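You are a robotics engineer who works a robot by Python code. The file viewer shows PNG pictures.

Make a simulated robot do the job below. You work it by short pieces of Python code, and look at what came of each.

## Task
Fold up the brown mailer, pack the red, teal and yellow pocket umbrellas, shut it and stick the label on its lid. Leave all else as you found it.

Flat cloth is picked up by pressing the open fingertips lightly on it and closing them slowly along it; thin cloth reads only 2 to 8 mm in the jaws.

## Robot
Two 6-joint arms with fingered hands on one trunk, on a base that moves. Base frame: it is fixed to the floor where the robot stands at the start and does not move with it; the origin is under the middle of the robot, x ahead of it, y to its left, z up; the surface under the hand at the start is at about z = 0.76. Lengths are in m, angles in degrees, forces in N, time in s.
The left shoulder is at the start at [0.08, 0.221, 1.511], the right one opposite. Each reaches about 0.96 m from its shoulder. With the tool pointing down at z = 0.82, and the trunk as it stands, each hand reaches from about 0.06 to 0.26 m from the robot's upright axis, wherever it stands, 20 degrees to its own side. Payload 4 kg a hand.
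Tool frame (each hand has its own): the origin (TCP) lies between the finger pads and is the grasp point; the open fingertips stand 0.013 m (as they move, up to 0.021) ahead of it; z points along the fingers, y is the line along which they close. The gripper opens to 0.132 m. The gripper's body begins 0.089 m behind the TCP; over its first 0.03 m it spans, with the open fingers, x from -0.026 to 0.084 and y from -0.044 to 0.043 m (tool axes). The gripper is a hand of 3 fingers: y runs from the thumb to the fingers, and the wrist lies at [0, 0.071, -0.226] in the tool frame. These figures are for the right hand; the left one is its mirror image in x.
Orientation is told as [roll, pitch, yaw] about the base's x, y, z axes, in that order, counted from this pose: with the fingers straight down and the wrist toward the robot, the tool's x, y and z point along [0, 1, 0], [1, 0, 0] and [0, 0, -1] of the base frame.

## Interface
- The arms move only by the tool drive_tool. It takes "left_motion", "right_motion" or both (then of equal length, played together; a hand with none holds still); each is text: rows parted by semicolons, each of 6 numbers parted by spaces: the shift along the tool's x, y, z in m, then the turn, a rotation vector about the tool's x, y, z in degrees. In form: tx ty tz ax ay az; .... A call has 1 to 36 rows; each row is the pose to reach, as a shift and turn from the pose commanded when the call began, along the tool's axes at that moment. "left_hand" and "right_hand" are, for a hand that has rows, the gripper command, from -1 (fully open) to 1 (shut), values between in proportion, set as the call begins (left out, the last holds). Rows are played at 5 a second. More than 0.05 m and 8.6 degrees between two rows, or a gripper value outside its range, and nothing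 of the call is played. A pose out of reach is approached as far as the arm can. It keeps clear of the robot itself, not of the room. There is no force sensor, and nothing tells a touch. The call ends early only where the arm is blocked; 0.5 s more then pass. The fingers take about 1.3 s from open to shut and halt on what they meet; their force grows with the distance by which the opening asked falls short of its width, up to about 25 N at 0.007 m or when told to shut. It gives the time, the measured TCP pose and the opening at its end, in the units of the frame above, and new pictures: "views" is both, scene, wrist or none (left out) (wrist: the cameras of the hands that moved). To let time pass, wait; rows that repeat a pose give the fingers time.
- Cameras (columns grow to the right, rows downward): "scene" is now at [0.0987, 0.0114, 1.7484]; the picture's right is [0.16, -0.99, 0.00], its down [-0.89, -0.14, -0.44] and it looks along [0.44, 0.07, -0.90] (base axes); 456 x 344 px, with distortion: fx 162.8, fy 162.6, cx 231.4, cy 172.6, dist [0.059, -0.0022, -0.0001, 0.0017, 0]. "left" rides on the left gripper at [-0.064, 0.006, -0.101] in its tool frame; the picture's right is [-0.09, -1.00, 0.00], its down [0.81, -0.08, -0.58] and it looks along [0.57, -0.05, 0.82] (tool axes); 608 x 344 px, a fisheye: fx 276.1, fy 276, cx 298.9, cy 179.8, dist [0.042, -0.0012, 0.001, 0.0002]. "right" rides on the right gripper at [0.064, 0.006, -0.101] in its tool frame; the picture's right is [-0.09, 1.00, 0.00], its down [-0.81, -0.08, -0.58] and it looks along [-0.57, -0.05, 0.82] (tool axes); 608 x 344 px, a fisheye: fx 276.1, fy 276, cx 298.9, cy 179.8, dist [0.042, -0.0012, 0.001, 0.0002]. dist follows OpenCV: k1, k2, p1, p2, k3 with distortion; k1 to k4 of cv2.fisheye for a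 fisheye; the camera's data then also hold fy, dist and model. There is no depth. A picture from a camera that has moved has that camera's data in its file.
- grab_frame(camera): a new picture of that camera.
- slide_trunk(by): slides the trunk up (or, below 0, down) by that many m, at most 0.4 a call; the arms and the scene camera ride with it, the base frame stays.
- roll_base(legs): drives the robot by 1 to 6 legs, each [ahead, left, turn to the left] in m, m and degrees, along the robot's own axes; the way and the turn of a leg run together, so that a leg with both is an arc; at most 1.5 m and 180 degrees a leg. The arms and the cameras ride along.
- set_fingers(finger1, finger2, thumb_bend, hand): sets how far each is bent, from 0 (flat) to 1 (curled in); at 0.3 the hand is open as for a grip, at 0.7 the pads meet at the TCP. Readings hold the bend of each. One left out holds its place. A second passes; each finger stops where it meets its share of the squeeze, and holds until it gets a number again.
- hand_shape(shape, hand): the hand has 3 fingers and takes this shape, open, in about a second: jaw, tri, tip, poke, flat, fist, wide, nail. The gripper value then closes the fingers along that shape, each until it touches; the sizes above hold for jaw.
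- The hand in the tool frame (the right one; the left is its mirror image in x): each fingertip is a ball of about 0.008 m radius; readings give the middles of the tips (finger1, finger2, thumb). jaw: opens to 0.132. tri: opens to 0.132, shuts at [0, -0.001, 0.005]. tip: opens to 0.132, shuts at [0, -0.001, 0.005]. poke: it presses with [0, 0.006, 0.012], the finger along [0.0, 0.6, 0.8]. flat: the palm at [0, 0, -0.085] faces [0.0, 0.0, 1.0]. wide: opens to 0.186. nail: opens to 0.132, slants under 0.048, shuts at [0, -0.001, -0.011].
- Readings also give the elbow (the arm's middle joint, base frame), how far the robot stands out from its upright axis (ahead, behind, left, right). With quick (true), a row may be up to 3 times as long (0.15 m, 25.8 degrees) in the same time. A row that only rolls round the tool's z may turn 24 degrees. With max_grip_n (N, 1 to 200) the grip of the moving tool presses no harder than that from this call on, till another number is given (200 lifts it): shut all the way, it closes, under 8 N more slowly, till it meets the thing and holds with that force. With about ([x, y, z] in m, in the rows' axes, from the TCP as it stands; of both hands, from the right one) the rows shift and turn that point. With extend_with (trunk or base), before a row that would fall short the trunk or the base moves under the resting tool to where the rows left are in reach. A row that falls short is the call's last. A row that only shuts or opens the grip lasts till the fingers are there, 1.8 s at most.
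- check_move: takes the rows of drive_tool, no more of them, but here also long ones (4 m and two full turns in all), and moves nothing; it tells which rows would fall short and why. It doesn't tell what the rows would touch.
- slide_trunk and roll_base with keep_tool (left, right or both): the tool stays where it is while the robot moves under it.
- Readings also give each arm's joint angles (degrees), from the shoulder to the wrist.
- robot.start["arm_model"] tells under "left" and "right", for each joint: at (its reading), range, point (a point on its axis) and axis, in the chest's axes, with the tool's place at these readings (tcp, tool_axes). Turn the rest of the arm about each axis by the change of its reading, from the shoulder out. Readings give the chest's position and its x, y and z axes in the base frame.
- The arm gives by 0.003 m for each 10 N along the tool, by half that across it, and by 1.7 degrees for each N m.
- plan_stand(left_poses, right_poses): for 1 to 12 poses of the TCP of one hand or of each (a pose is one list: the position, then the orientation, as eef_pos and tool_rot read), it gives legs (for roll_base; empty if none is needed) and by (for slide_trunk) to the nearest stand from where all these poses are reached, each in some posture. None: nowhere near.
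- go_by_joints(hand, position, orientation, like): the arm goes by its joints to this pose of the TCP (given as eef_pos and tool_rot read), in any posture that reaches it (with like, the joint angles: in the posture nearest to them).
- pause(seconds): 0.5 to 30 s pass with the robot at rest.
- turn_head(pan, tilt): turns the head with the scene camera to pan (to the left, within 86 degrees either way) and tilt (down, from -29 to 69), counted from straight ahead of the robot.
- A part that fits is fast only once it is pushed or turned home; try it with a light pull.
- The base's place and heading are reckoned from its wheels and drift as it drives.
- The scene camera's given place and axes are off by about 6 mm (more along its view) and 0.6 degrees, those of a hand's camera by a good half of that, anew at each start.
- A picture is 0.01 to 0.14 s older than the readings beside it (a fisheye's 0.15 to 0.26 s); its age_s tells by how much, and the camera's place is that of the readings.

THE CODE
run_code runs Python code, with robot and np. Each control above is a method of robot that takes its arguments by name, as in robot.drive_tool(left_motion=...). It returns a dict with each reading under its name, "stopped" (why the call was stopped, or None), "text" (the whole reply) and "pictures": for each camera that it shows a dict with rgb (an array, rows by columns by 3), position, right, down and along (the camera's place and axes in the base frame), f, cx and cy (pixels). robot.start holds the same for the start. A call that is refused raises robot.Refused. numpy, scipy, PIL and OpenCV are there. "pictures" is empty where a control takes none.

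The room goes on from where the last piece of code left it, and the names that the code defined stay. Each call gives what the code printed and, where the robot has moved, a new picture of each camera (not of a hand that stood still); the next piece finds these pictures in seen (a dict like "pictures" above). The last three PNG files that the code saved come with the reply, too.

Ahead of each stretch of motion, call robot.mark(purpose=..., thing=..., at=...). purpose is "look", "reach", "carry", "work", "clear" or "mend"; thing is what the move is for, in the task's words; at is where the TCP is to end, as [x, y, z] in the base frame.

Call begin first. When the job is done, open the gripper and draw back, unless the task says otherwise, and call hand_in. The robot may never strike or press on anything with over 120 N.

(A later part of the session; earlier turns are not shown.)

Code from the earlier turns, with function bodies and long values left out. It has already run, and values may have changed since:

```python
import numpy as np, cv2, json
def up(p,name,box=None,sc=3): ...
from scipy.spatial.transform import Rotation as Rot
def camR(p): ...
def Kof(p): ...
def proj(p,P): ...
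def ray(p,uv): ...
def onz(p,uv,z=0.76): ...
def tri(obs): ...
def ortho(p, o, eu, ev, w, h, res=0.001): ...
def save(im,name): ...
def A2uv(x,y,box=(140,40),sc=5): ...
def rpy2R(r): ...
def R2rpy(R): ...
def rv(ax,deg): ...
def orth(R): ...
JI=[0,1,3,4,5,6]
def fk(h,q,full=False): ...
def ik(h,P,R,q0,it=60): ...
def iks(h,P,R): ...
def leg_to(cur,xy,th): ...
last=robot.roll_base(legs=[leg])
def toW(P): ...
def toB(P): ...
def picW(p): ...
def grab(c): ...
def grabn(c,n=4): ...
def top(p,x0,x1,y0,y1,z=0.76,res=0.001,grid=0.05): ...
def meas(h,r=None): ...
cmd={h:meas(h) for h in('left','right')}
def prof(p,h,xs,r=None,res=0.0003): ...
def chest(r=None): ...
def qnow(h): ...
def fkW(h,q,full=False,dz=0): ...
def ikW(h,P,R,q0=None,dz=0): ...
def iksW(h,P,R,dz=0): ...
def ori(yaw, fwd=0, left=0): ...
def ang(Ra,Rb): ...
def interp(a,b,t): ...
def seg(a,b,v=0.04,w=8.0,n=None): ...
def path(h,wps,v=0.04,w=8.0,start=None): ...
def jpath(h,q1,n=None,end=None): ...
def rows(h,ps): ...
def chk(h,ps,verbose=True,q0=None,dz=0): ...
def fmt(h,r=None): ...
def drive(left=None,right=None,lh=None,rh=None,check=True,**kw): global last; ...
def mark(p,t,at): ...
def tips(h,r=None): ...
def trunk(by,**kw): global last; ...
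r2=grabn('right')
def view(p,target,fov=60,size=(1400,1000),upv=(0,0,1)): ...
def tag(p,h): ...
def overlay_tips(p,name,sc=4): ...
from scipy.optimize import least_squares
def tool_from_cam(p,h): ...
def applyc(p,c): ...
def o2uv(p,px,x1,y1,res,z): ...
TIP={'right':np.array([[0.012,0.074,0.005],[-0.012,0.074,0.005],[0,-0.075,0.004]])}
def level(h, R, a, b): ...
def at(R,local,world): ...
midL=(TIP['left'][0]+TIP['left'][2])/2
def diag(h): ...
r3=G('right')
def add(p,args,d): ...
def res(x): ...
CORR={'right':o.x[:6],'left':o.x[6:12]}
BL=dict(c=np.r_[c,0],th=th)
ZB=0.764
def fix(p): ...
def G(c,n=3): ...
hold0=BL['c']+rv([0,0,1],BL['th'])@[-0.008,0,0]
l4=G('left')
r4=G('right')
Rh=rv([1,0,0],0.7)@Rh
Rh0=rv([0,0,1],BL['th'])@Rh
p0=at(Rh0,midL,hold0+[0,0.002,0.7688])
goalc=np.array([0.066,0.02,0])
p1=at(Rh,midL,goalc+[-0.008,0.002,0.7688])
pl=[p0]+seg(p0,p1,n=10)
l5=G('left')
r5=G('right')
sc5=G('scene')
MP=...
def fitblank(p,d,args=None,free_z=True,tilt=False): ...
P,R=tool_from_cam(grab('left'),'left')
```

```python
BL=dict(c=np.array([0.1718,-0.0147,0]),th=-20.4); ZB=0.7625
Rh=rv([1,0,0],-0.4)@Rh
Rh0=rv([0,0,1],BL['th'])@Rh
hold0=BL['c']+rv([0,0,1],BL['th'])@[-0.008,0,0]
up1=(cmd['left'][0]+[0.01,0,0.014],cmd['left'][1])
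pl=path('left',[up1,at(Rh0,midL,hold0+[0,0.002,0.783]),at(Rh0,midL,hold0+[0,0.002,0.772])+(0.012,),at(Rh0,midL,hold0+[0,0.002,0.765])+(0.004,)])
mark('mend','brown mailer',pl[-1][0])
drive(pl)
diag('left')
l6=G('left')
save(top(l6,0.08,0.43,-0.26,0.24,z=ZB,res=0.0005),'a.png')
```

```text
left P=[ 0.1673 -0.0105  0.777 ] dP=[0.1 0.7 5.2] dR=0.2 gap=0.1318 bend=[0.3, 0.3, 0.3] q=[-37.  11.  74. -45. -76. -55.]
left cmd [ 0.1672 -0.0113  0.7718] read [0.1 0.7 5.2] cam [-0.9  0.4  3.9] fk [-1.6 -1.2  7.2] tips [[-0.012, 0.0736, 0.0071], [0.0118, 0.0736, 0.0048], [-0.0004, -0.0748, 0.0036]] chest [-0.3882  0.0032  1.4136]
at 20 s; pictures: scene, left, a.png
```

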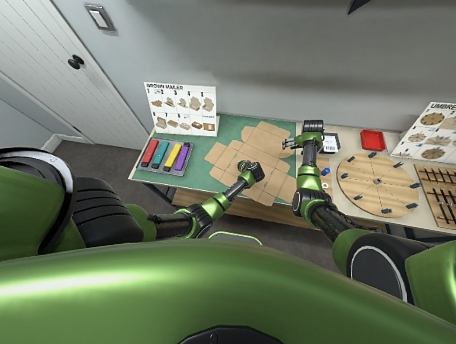

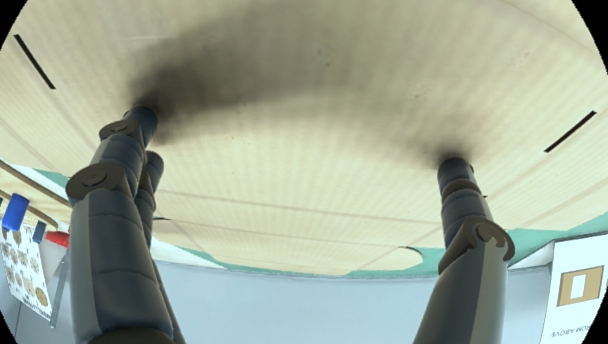

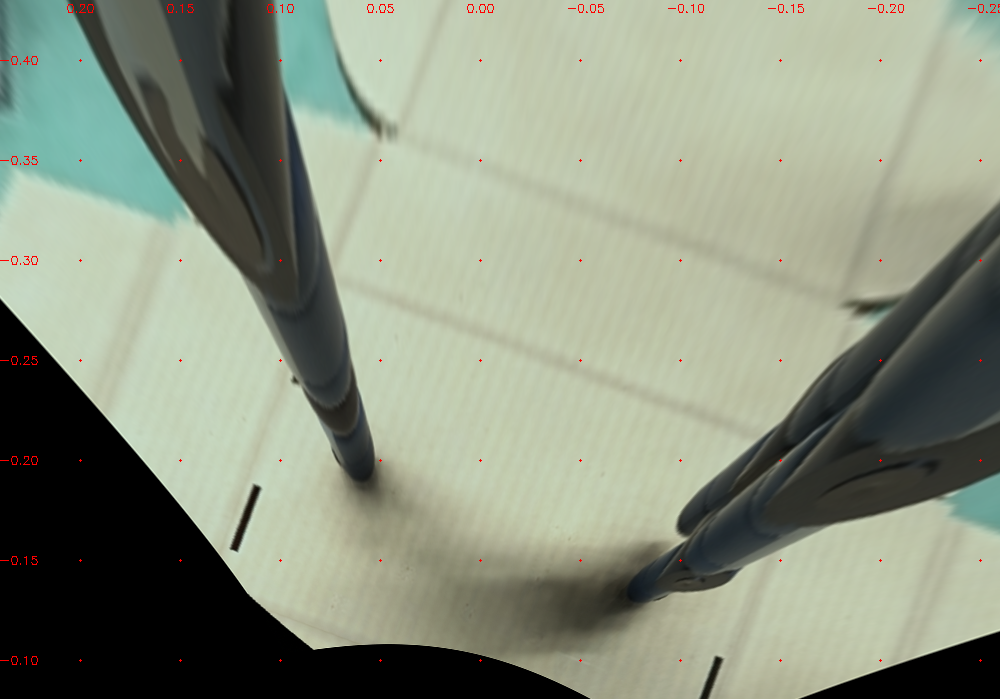

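```python
p0=cmd['left']; p1=at(Rh,midL,goalc+[-0.008,0.002,0.7655])
drag=seg(p0,p1,n=12)
mark('carry','brown mailer',p1[0])
drive(drag[:4])
diag('left')
l6=G('left')
save(top(l6,0.03,0.38,-0.26,0.24,z=ZB,res=0.0005),'a.png')
```

```text
left P=[ 0.1343 -0.0017  0.7762] dP=[ 2.4 -1.5  4.2] dR=0.5 gap=0.1317 bend=[0.28, 0.3, 0.3] q=[-40.   7.  78. -46. -83. -49.]
left cmd [ 1.319e-01 -2.000e-04  7.720e-01] read [ 2.4 -1.5  4.2] cam [ 3.  -1.7  3.9] fk [-0.3 -0.4  6.3] tips [[-0.0118, 0.0771, 0.0053], [0.0118, 0.0736, 0.0048], [-0.0001, -0.0761, 0.0034]] chest [-0.3881  0.0045  1.4131]
at 21 s; pictures: scene, left, a.png
```

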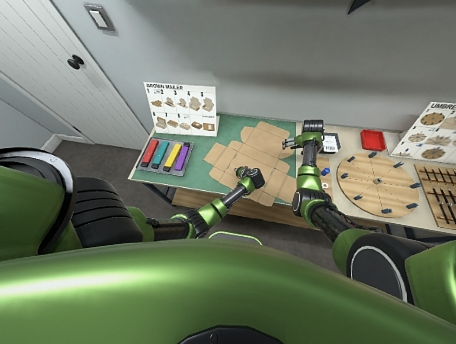

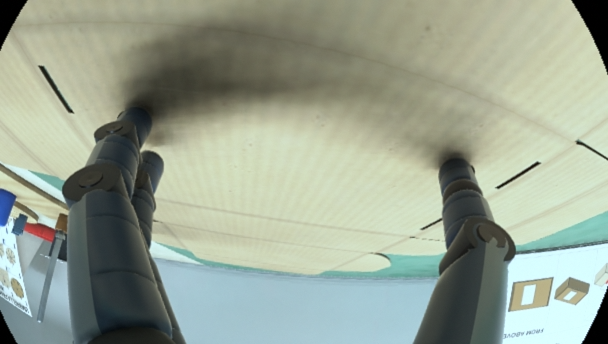

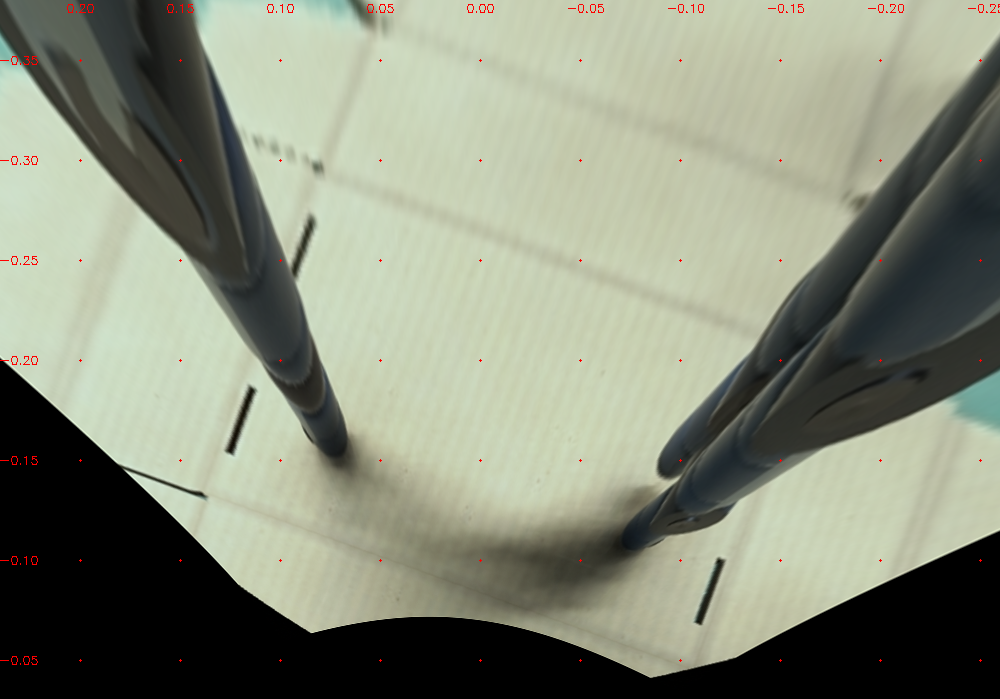

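```python
def shape(sh,h):
    global last
    last=robot.hand_shape(shape=sh,hand=h); print(fmt(h),last[h+'_fingertips'])
def fingers(h,**kw):
    global last
    last=robot.set_fingers(hand=h,**kw); print(fmt(h),last[h+'_fingertips'],last['stopped'])
def B(x,y,z=0): 
    return np.r_[BL['c'][:2],ZB]+rv([0,0,1],BL['th'])@np.array([x,y,z],float)
def oriB(yaw,fwd=0,left=0): return rv([0,0,1],BL['th'])@ori(yaw,fwd,left)
mark('reach','brown mailer',B(0.25,-0.19,0.03))
shape('nail','right')
Rs=oriB(90,0,15)
pr=path('right',[(B(0.255,-0.178,0.05),Rs)],v=0.02,w=6)
chk('right',pr)
drive(right=pr,rh=0.35)
print(last['right_fingertips'])
r7=G('right'); up(r7,'a.png',None,3)
def prof2(p,xs,res=0.0002):
    P,R=tool_from_cam(grab(p['hand']),p['hand'])
    im=ortho(p,P+R@np.array([xs,-0.08,-0.08]),R[:,1],R[:,2],0.16,0.12,res).copy()
    for y in np.arange(-0.08,0.081,0.01):
        for z in np.arange(-0.08,0.041,0.01):
            cv2.circle(im,(int(round((y+0.08)/res)),int(round((z+0.08)/res))),3 if (round(y*100)%5==0 and round(z*100)%5==0) else 1,(255,0,0),-1)
    return im
save(np.hstack([prof2(r7,0.0),prof2(r7,0.012)]),'b.png')
```

```text
right P=[ 0.2989 -0.214   0.8687] dP=[-1.1  1.  -1.3] dR=0.4 gap=0.1319 bend=[0.31, 0.31, 0.24] q=[  4.  26.  70. -14. -79. -97.] [[0.0118, 0.0717, 0.0057], [-0.0126, 0.0722, 0.0058], [0.0, -0.0742, 0.0045]]
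right 6 rows; ik err 0.0360 min [  4.  30.  30. -23. -84. -92.] max [  5.  47.  63. -17. -76. -70.] end [  5.  47.  30. -23. -84. -70.] maxstep 15.0
right 6 rows; ik err 0.0360 min [  4.  30.  30. -23. -84. -92.] max [  5.  47.  63. -17. -76. -70.] end [  5.  47.  30. -23. -84. -70.] maxstep 15.0
Traceback (most recent call last):
  File "code22", line 16, in <module>
    drive(right=pr,rh=0.35)
    ~~~~~^^^^^^^^^^^^^^^^^^
  File "code8", line 60, in drive
    if check and not chk(h,ps[h],False): chk(h,ps[h]); raise RuntimeError('ik fails '+h)
                                                       ^^^^^^^^^^^^^^^^^^^^^^^^^^^^^^^^^
RuntimeError: ik fails right
at 22 s; pictures: scene, right
```

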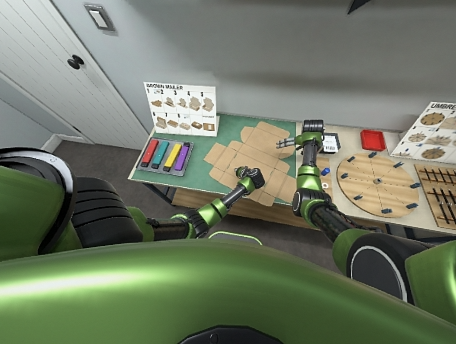

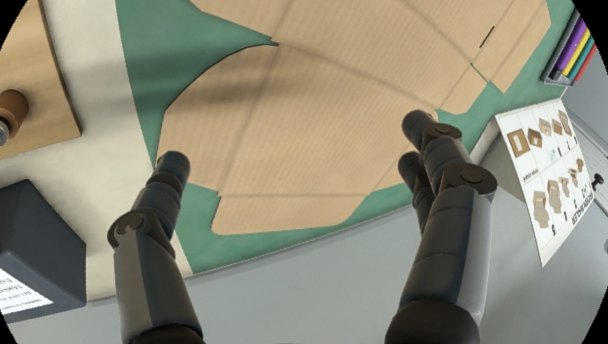

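```python
def prof3(praw,h,xs,res=0.00025):
    P,R=tool_from_cam(praw,h); p=applyc(praw,CORR[h])
    im=ortho(p,P+R@np.array([xs,-0.10,-0.10]),R[:,1],R[:,2],0.2,0.13,res).copy()
    for y in np.arange(-0.10,0.101,0.01):
        for z in np.arange(-0.10,0.031,0.01):
            cv2.circle(im,(int(round((y+0.10)/res)),int(round((z+0.10)/res))),3 if (round(y*100)%5==0 and round(z*100)%5==0) else 1,(255,0,0),-1)
    return im
def both(p,h='right'):
    a=prof3(p,h,0.008); b=prof3(p,h,0.020); return np.hstack([a[:,:400],b[:,400:]])
save(np.vstack([np.hstack([both(r2),both(r3)]),np.hstack([both(grabn('right')),both(r3)*0])]),'a.png')
for dz in(-0.06,-0.1,-0.14):
    for fwd in(0,15):
        q,e=ikW('right',B(0.25,-0.178,0.01),oriB(90,fwd,20),dz=dz); print(dz,fwd,q[JI].round(),round(e,4))
    q,e=ikW('left',*cmd['left'],dz=dz); print('  left',q[JI].round(),round(e,4))
```

```text
-0.06 0 [  6.  49.  27. -19. -82. -71.] 0.0193
-0.06 15 [  5.  38.  45. -24. -77. -64.] 0.0
  left [-39.   6.  89. -45. -90. -56.] 0.0001
-0.1 0 [  6.  56.  19. -20. -81. -71.] 0.0
-0.1 15 [  5.  36.  55. -23. -84. -67.] 0.0
  left [-39.   6.  95. -45. -94. -61.] 0.0
-0.14 0 [  6.  50.  37. -19. -93. -75.] 0.0
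-0.14 15 [  5.  36.  62. -23. -91. -70.] 0.0
  left [-39.   7. 101. -46. -99. -65.] 0.0
at 22 s; pictures: a.png
```

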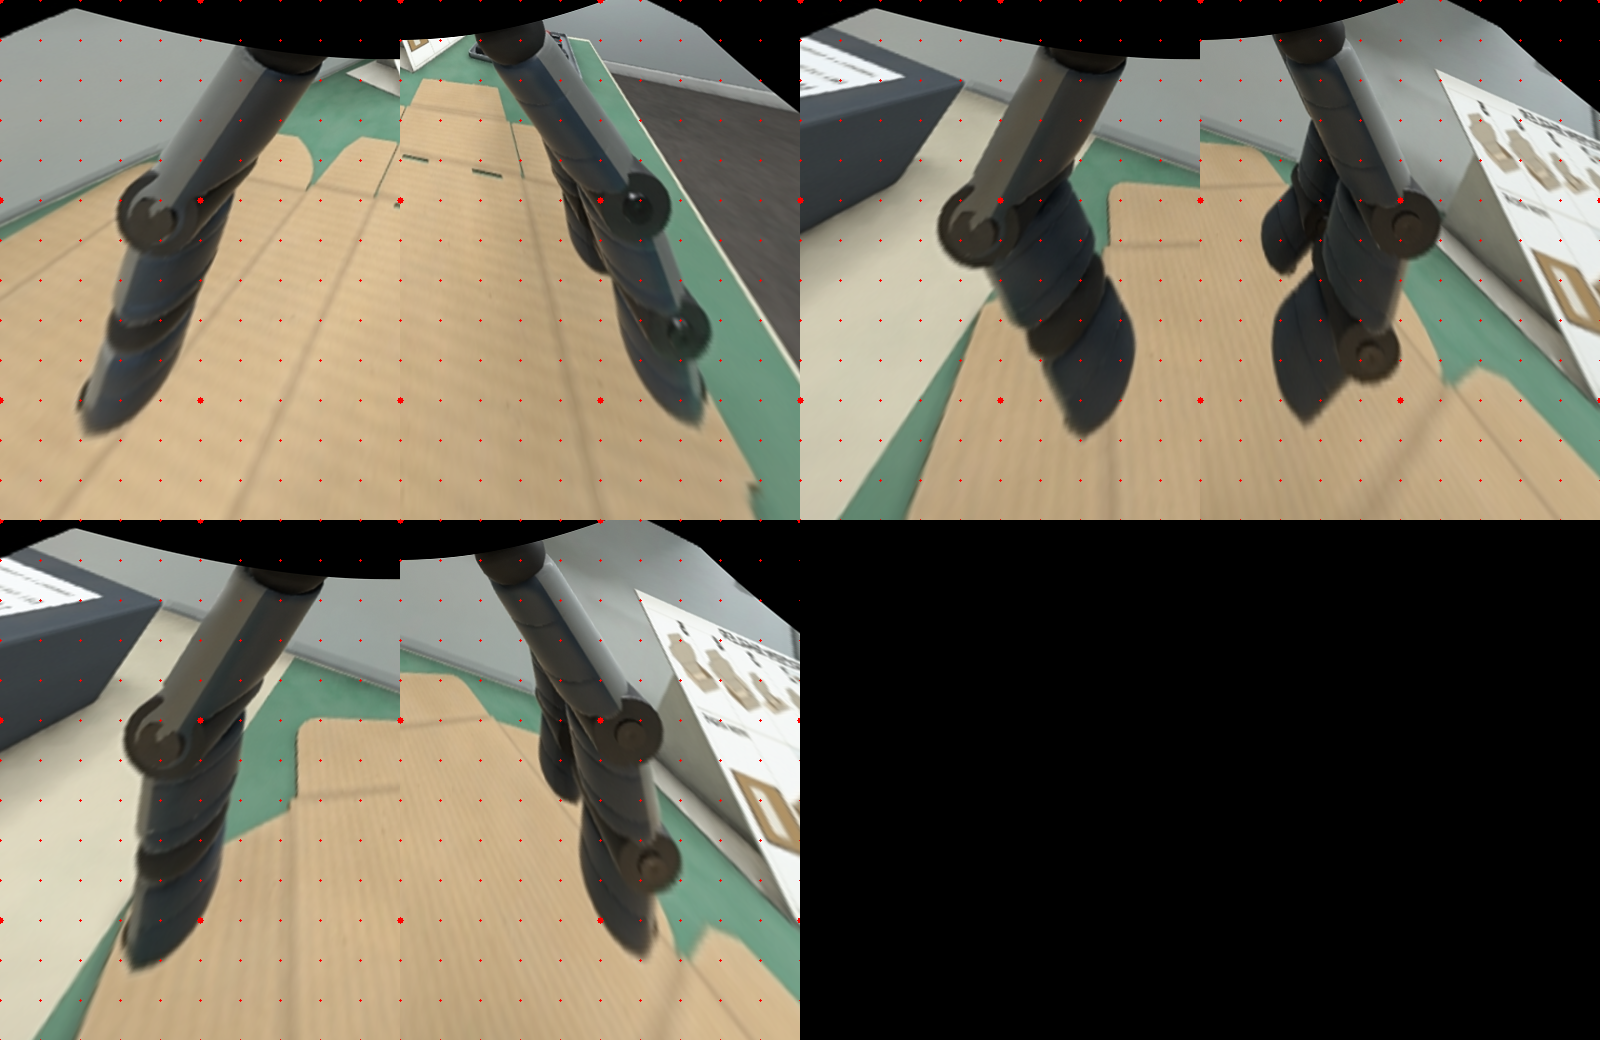

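```python
mark('reach','brown mailer',B(0.255,-0.182,0.04))
trunk(-0.12,keep_tool='both')
diag('left'); diag('right')
Rs=oriB(90,0,8)
pr=path('right',[(B(0.255,-0.182,0.04),Rs)],v=0.02,w=6)
chk('right',pr)
drive(right=pr,rh=0.4)
print(last['right_fingertips']); diag('right')
r7raw=grabn('right'); r7=G('right'); up(r7,'a.png',None,3)
save(both(r7raw),'b.png')
```

```text
left P=[ 0.1321 -0.0016  0.7774] dP=[ 0.3 -1.3  5.4] dR=0.4 gap=0.1321 bend=[0.3, 0.3, 0.3] q=[-40.   6.  99. -46. -97. -63.]
right P=[ 0.2988 -0.2141  0.8699] dP=[-1.2  0.9 -0.1] dR=0.4 gap=0.1319 bend=[0.3, 0.3, 0.3] q=[   4.   30.   86.  -14.  -96. -102.]
chest [-0.387  0.003  1.295] None
left cmd [ 1.319e-01 -2.000e-04  7.720e-01] read [ 0.3 -1.3  5.4] cam [ 2.3 -1.4  4.4] fk [-0.2 -2.4  8.6] tips [[-0.0121, 0.0742, 0.005], [0.0118, 0.0736, 0.0048], [-0.0003, -0.075, 0.004]] chest [-0.3868  0.0034  1.2949]
right cmd [ 0.3   -0.215  0.87 ] read [-1.2  0.9 -0.1] cam [1.3 2.6 1.5] fk [-3.   1.1  3.3] tips [[0.012, 0.074, 0.0061], [-0.012, 0.0743, 0.0055], [0.0003, -0.0756, 0.0042]] chest [-0.3868  0.0034  1.2949]
right 7 rows; ik err 0.0000 min [  2.  32.  24. -30. -98. -98.] max [  3.  57.  80. -17. -92. -70.] end [  3.  57.  24. -30. -92. -70.] maxstep 19.0
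right P=[ 0.3466 -0.2722  0.7997] dP=[-0.8  2.  -2.8] dR=0.4 gap=0.0394 bend=[0.62, 0.62, 0.48] q=[  3.  55.  29. -30. -94. -71.]
[[0.0122, 0.0279, -0.0095], [-0.012, 0.028, -0.01], [0.0004, -0.0286, -0.0113]]
right cmd [ 0.3474 -0.2742  0.8025] read [-0.8  2.  -2.8] cam [-1.2  3.3 -0.4] fk [-2.6  0.4  1.9] tips [[0.0122, 0.0279, -0.0095], [-0.012, 0.028, -0.01], [0.0004, -0.0286, -0.0113]] chest [-0.3864  0.0034  1.2948]
at 26 s; pictures: scene, right, a.png, b.png
```

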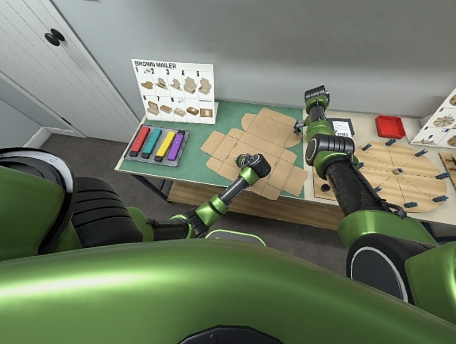

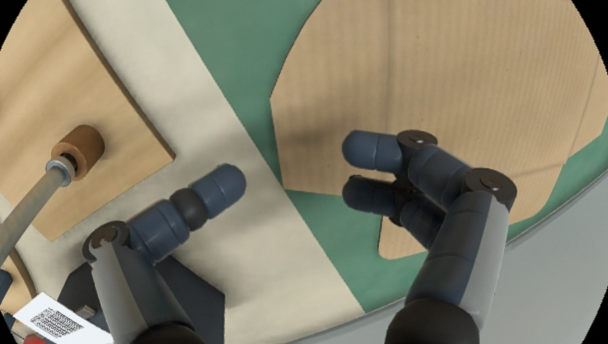

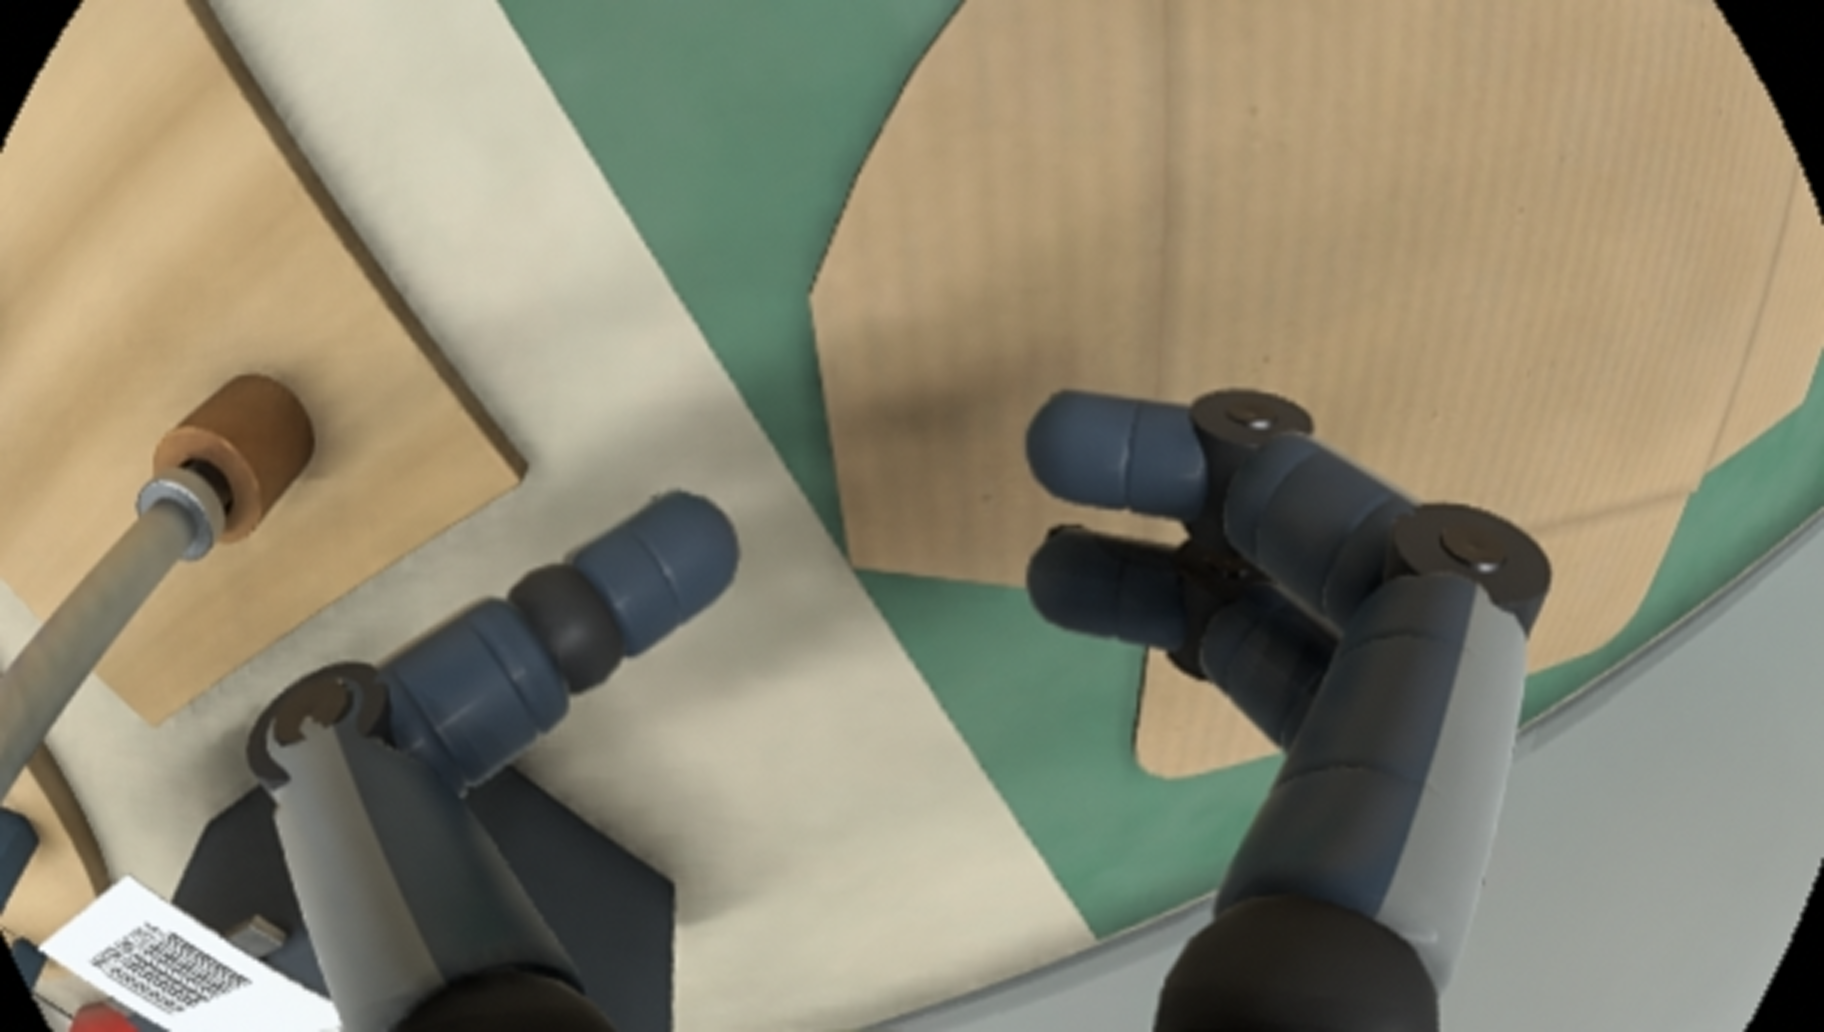

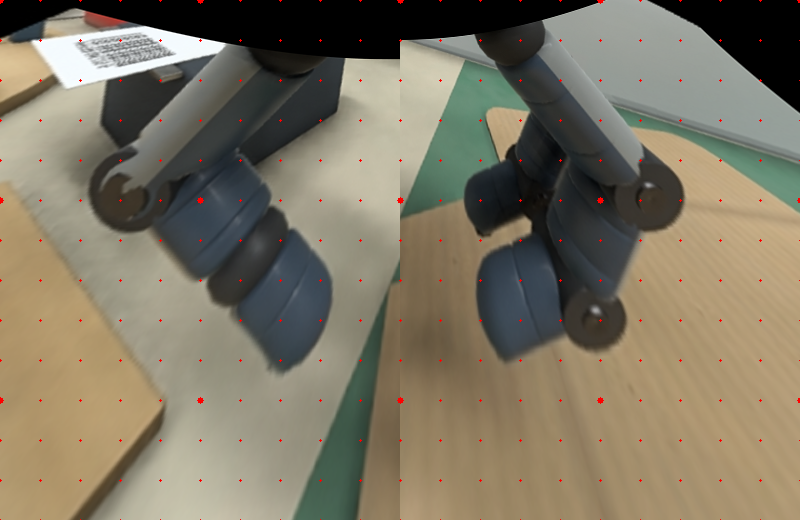

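```python
x=fitblank(r7,dict(dRf=(810/3-.33,297/3-.33),dRr=(849/3-.33,567/3-.33),dLf=(1808/3-.33,400/3-.33),tL=(1692/3-.33,490/3-.33)),tilt=True) if False else None
e1=onz(r7,(810/3-.33,297/3-.33),ZB)[0]; e2=onz(r7,(849/3-.33,567/3-.33),ZB)[0]
def inB(P): return (np.asarray(P)-np.r_[BL['c'][:2],ZB])@rv([0,0,1],BL['th'])
print(inB(e1).round(4),inB(e2).round(4),np.linalg.norm(e1-e2))
THN=np.array([0,-0.0286,-0.0113])
Rs=oriB(90,0,18)
pr=path('right',[at(Rs,THN,B(0.268,-0.203,0.022))+(0.012,),at(Rs,THN,B(0.268,-0.203,0.012))+(0.005,)],w=5)
chk('right',pr)
mark('reach','brown mailer',pr[-1][0])
drive(right=pr); diag('right')
r8=G('right'); up(r8,'a.png',(120,60,420,260),5)
```

```text
[ 0.2322 -0.1857  0.    ] [ 0.2941 -0.186   0.    ] 0.061992056470675724
right 5 rows; ik err 0.0119 min [  4.  59.   7. -27. -89. -69.] max [  5.  65.  20. -21. -78. -68.] end [  5.  63.   9. -21. -78. -69.] maxstep 9.0
right 5 rows; ik err 0.0119 min [  4.  59.   7. -27. -89. -69.] max [  5.  65.  20. -21. -78. -68.] end [  5.  63.   9. -21. -78. -69.] maxstep 9.0
Traceback (most recent call last):
  File "code25", line 11, in <module>
    drive(right=pr); diag('right')
    ~~~~~^^^^^^^^^^
  File "code8", line 60, in drive
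    if check and not chk(h,ps[h],False): chk(h,ps[h]); raise RuntimeError('ik fails '+h)
                                                       ^^^^^^^^^^^^^^^^^^^^^^^^^^^^^^^^^
RuntimeError: ik fails right
at 26 s; pictures: none, as the robot has not moved
```

```python
for xx,yaw,tl,fw in[(0.243,90,18,0),(0.243,100,18,0),(0.243,90,18,4),(0.243,90,22,4)]:
    R=oriB(90,0,tl); R=rv([0,0,1],yaw-90)@R; R=rv(rv([0,0,1],BL['th'])@[0,-1,0],fw)@R
    q,e=ikW('right',*at(R,THN,B(xx,-0.203,0.006))); print(xx,yaw,tl,fw,q[JI].round(),round(e,4))
Rs=rv(rv([0,0,1],BL['th'])@[0,-1,0],3)@oriB(90,0,18)
pr=path('right',[at(Rs,THN,B(0.243,-0.201,0.022))+(0.012,),at(Rs,THN,B(0.243,-0.201,0.012))+(0.005,)],w=5)
chk('right',pr)
print(robot.check_move(right_motion=rows('right',pr+[at(Rs,THN,B(0.243,-0.201,0.004))]))['text'])
```

```text
0.243 90 18 0 [  5.  50.  32. -21. -89. -72.] 0.0
0.243 100 18 0 [  5.  49.  36. -22. -87. -82.] 0.0
0.243 90 18 4 [  4.  45.  42. -22. -90. -72.] 0.0
0.243 90 22 4 [  6.  44.  45. -18. -90. -74.] 0.0001
right 5 rows; ik err 0.0001 min [  3.  46.  33. -28. -94. -73.] max [  4.  52.  44. -22. -91. -72.] end [  4.  46.  41. -22. -91. -72.] maxstep 6.0
every row is in reach
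right fingertips at the last pose, as now bent (base frame): [[0.739, -0.25, 0.781], [0.755, -0.267, 0.782], [0.708, -0.296, 0.765]]
at 26 s; pictures: scene
```

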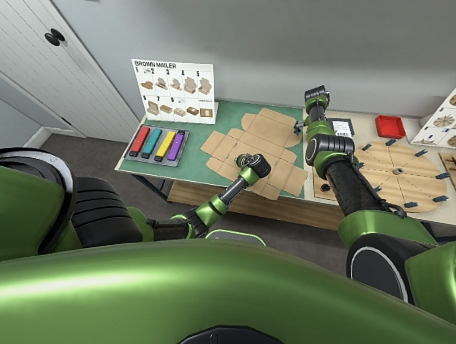

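```python
Rs=oriB(90,0,18)
pr=path('right',[at(Rs,THN,B(0.243,-0.201,0.022))+(0.012,),at(Rs,THN,B(0.243,-0.201,0.011))+(0.005,)],w=5)
mark('reach','brown mailer',pr[-1][0])
drive(right=pr); diag('right')
r8=G('right'); up(r8,'a.png',(120,60,420,260),5)
```

```text
right P=[ 0.3388 -0.258   0.7702] dP=[-1.4  1.  -1.4] dR=0.2 gap=0.0393 bend=[0.62, 0.62, 0.48] q=[  5.  49.  36. -21. -91. -73.]
right cmd [ 0.3402 -0.259   0.7716] read [-1.4  1.  -1.4] cam [1.3 2.  0.8] fk [-2.3  1.1  1.7] tips [[0.0122, 0.0279, -0.0095], [-0.012, 0.028, -0.01], [0.0004, -0.0286, -0.0113]] chest [-0.3866  0.0034  1.2948]
at 28 s; pictures: scene, right, a.png
```

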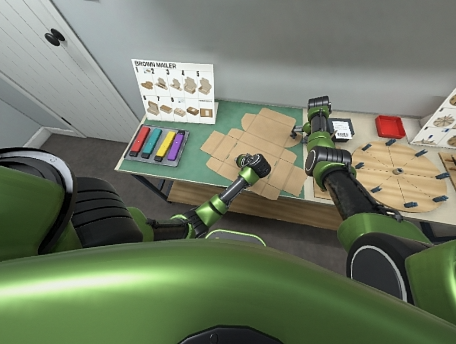

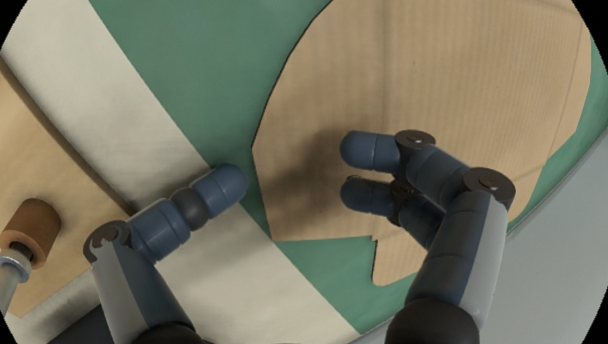

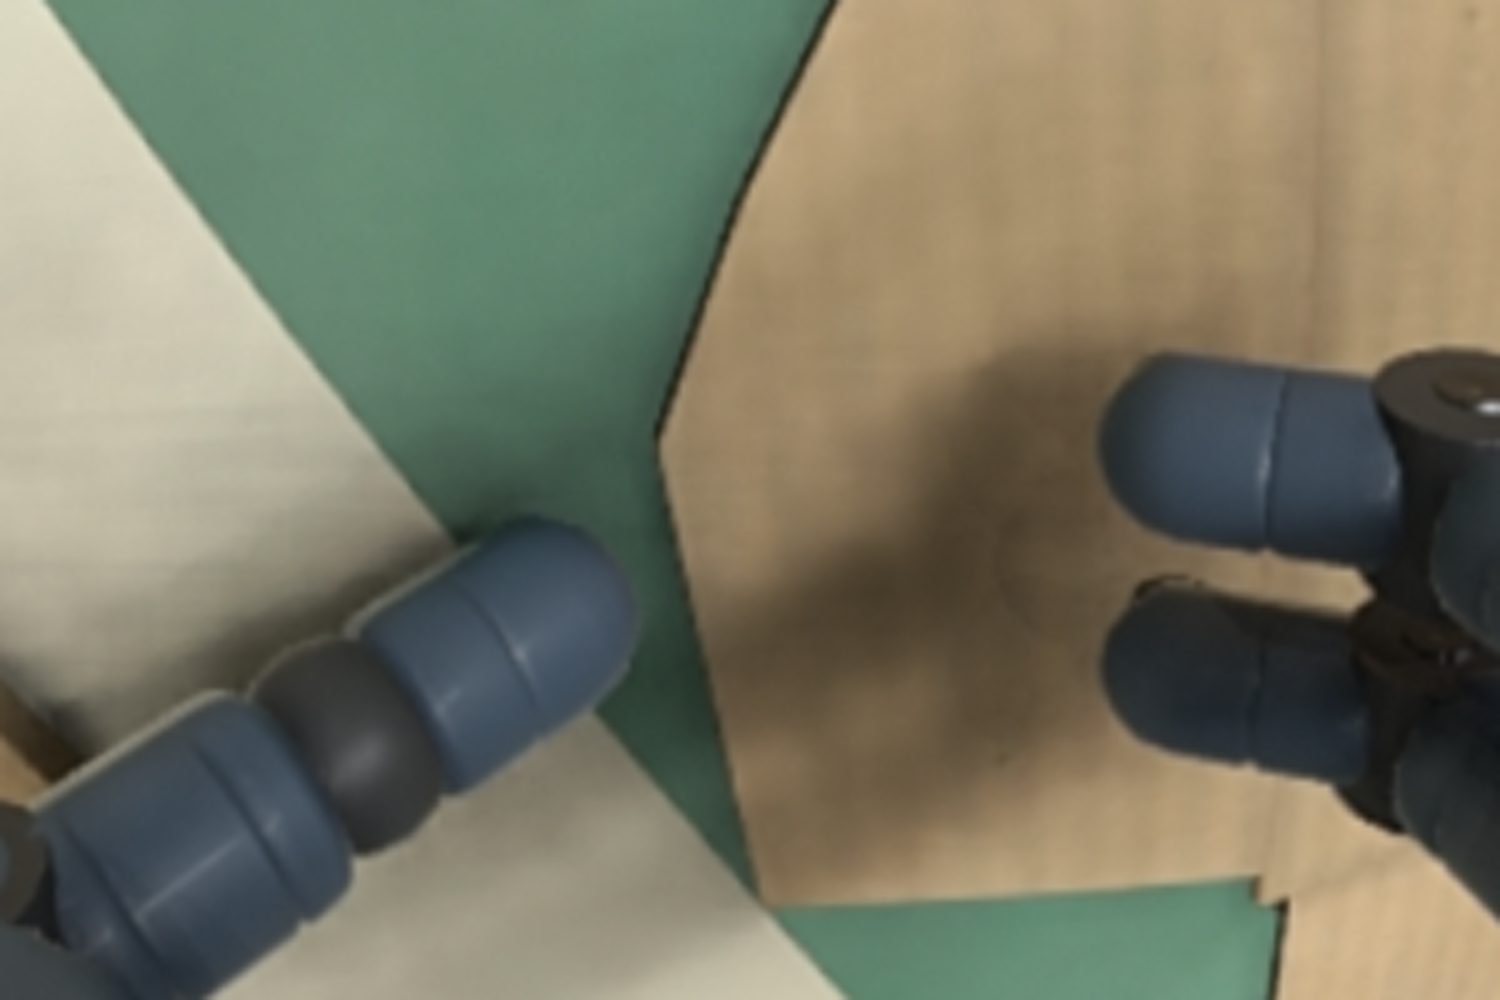

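```python
pr=path('right',[at(Rs,THN,B(0.243,-0.201,0.0045))+(0.004,)],w=5)
drive(right=pr); diag('right')
r9=G('right'); up(r9,'a.png',(120,60,420,260),5)
for p in(r8,r9):
    g=p['rgb']
print(r8['position'].round(4),r9['position'].round(4))
```

```text
right P=[ 0.3389 -0.2573  0.7654] dP=[-1.3  1.8  0.3] dR=0.2 gap=0.0390 bend=[0.62, 0.62, 0.48] q=[  5.  50.  34. -21. -90. -72.]
right cmd [ 0.3402 -0.259   0.7651] read [-1.3  1.8  0.3] cam [0.6 0.7 3.6] fk [-3.2  0.1  4.5] tips [[0.0122, 0.0279, -0.0095], [-0.012, 0.028, -0.01], [0.0002, -0.0277, -0.0113]] chest [-0.3875  0.0035  1.2949]
[ 0.2701 -0.2576  0.8786] [ 0.2695 -0.2583  0.875 ]
at 29 s; pictures: scene, right, a.png
```

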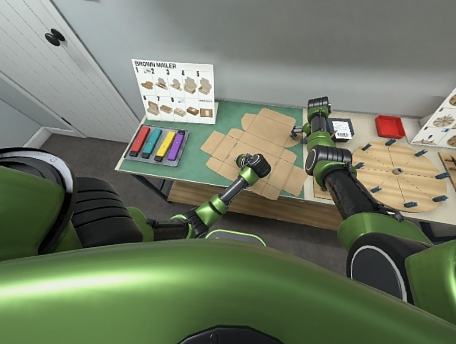

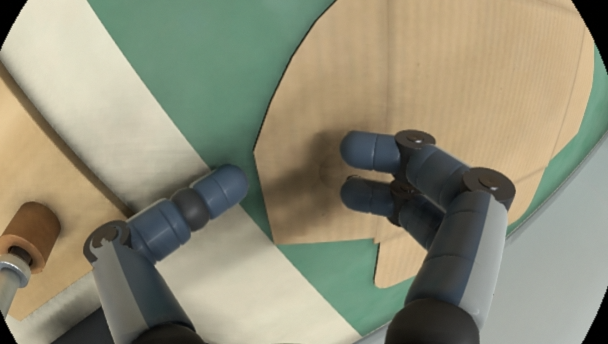

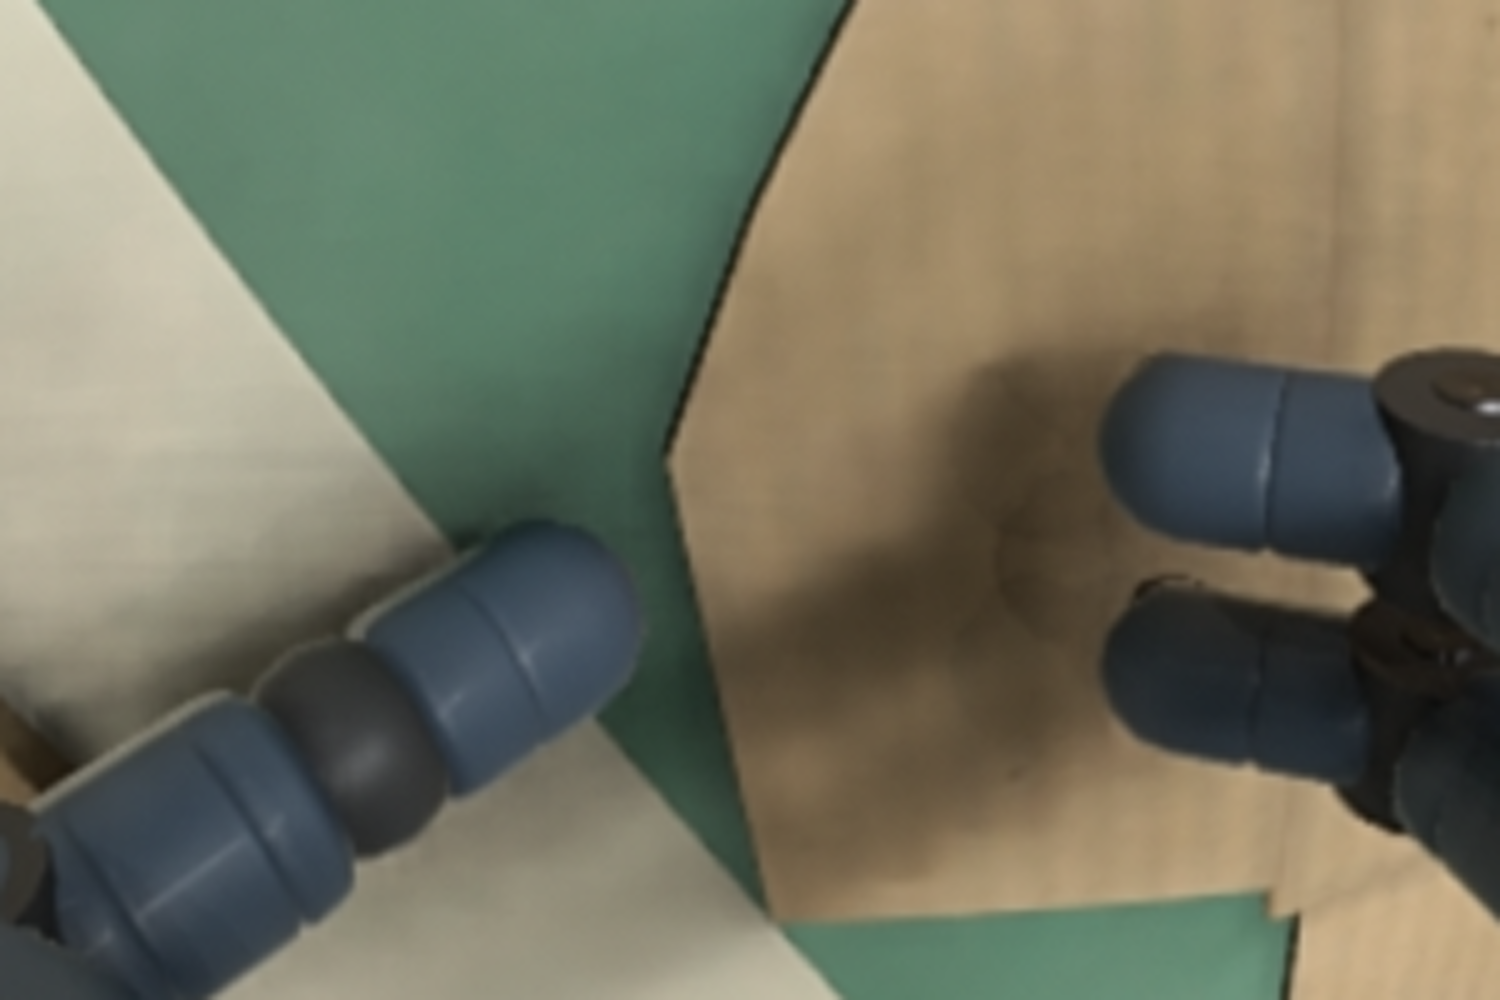

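```python
pr=path('right',[at(Rs,THN,B(0.243,-0.197,0.006))+(0.004,),at(Rs,THN,B(0.243,-0.176,0.006))+(0.004,)],w=5)
mark('work','brown mailer',pr[-1][0])
drive(right=pr); diag('right')
r9=G('right'); up(r9,'a.png',(120,60,420,260),5)
l9=G('left'); up(l9,'b.png',(0,150,300,344),5)
```

```text
right P=[ 0.349  -0.2378  0.7688] dP=[ 0.1 -2.2  2.2] dR=0.6 gap=0.0407 bend=[0.62, 0.62, 0.48] q=[  3.  54.  26. -22. -88. -69.]
right cmd [ 0.3489 -0.2356  0.7666] read [ 0.1 -2.2  2.2] cam [ 1.7 -1.9  4.4] fk [-1.6 -2.4  2.3] tips [[0.0122, 0.0279, -0.0095], [-0.012, 0.028, -0.01], [-0.0003, -0.0298, -0.0105]] chest [-0.3886  0.0037  1.2914]
at 31 s; pictures: scene, right, a.png, b.png
```

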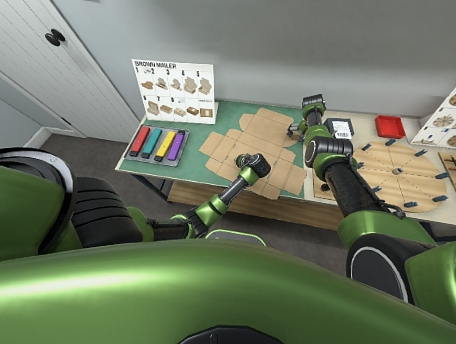

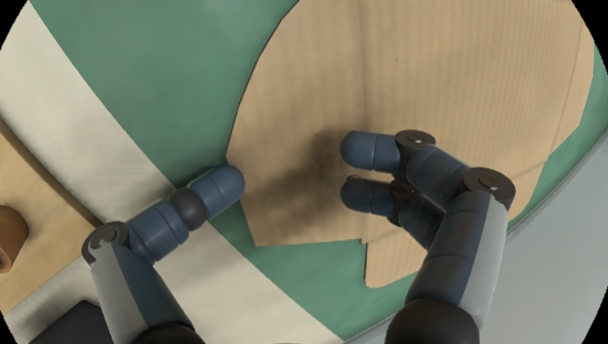

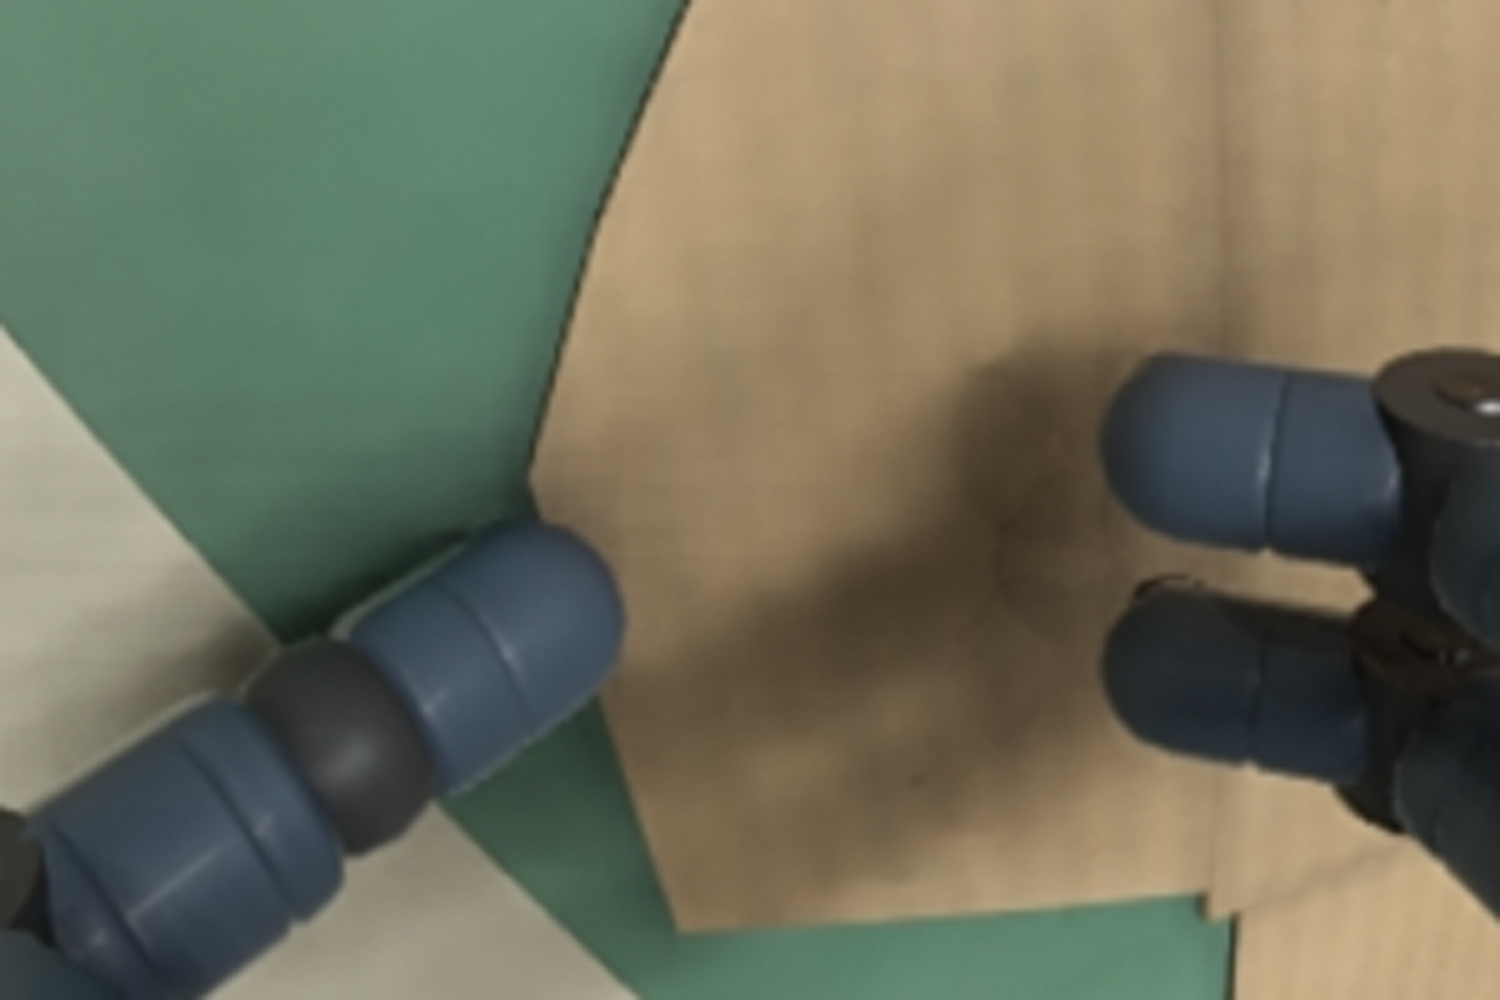

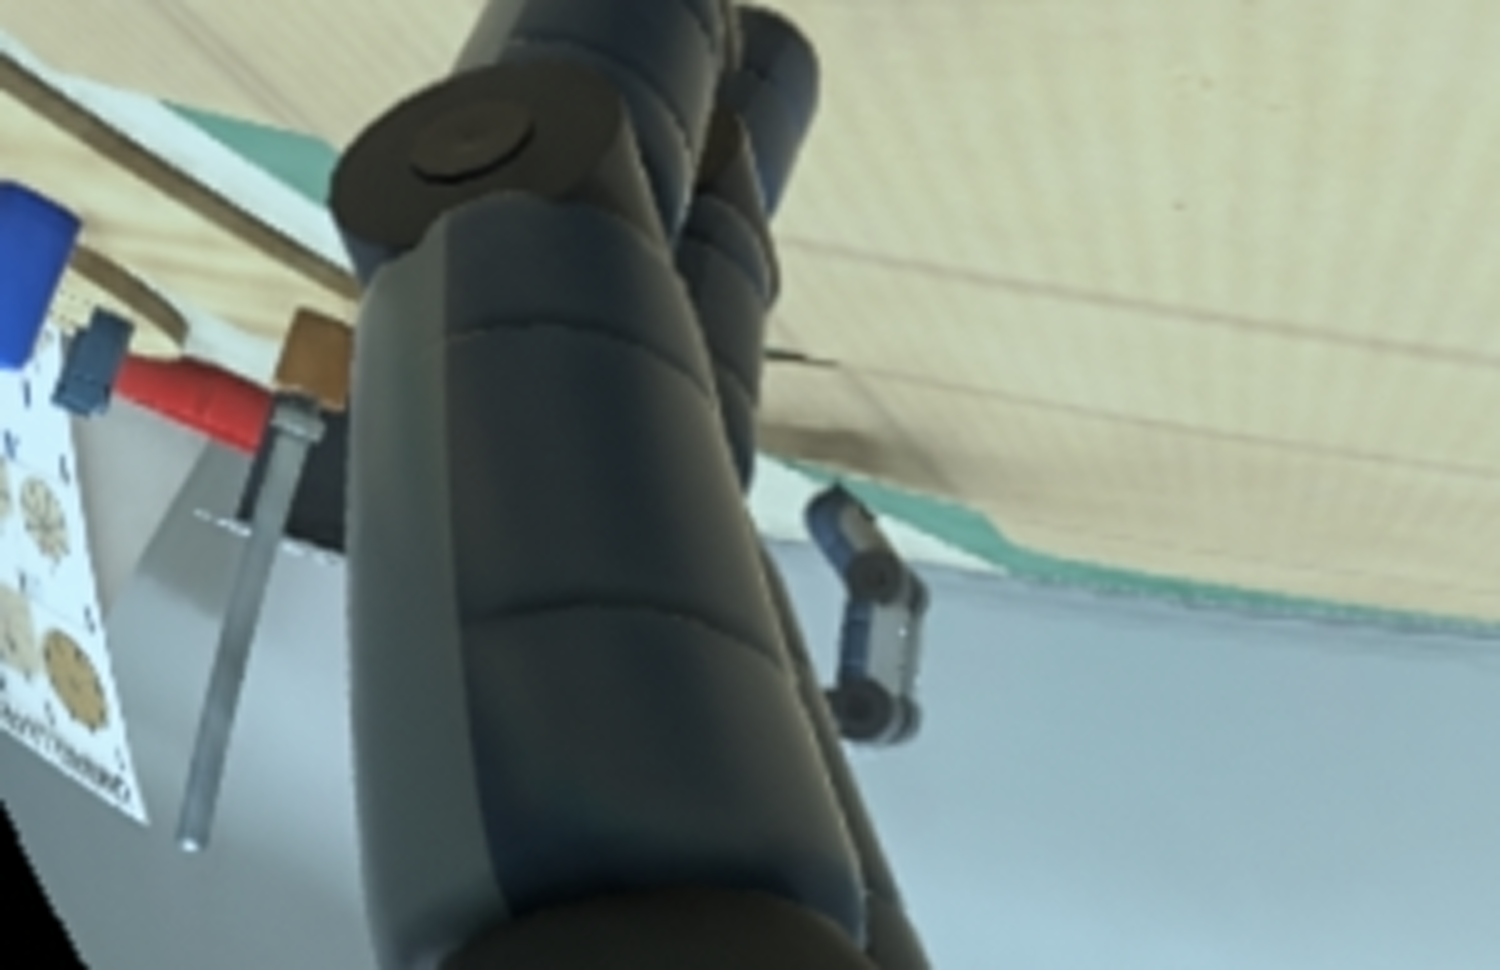

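```python
e1=onz(r9,(120+530/5-.4,60+478/5-.4),ZB)[0]; e2=onz(r9,(120+680/5-.4,60+932/5-.4),ZB)[0]
P,R=tool_from_cam(grab('right'),'right')
print(inB(e1).round(4),inB(e2).round(4),'thumb',inB(P+R@np.array(last['right_fingertips'][2])).round(4))
pr=path('right',[at(Rs,THN,B(0.243,-0.175,0.012))+(0.003,),at(Rs,THN,B(0.243,-0.172,0.024))+(0.004,)],w=5)
mark('work','brown mailer',pr[-1][0])
drive(right=pr); diag('right')
r9=G('right'); up(r9,'a.png',(120,60,420,260),5)
l9=G('left'); up(l9,'b.png',(100,200,300,330),6)
```

```text
[ 0.2368 -0.176   0.    ] [ 0.2997 -0.1736  0.    ] thumb [ 0.2456 -0.1781  0.0097]
right P=[ 0.3486 -0.2295  0.7837] dP=[-1.7  2.3 -0.9] dR=0.2 gap=0.0389 bend=[0.62, 0.62, 0.48] q=[  2.  52.  33. -21. -92. -71.]
right cmd [ 0.3503 -0.2318  0.7846] read [-1.7  2.3 -0.9] cam [-0.5  1.   0.8] fk [-4.9  1.   0.8] tips [[0.0122, 0.0279, -0.0095], [-0.012, 0.028, -0.01], [0.0001, -0.028, -0.0124]] chest [-0.3888  0.0037  1.2933]
at 34 s; pictures: scene, right, a.png, b.png
```

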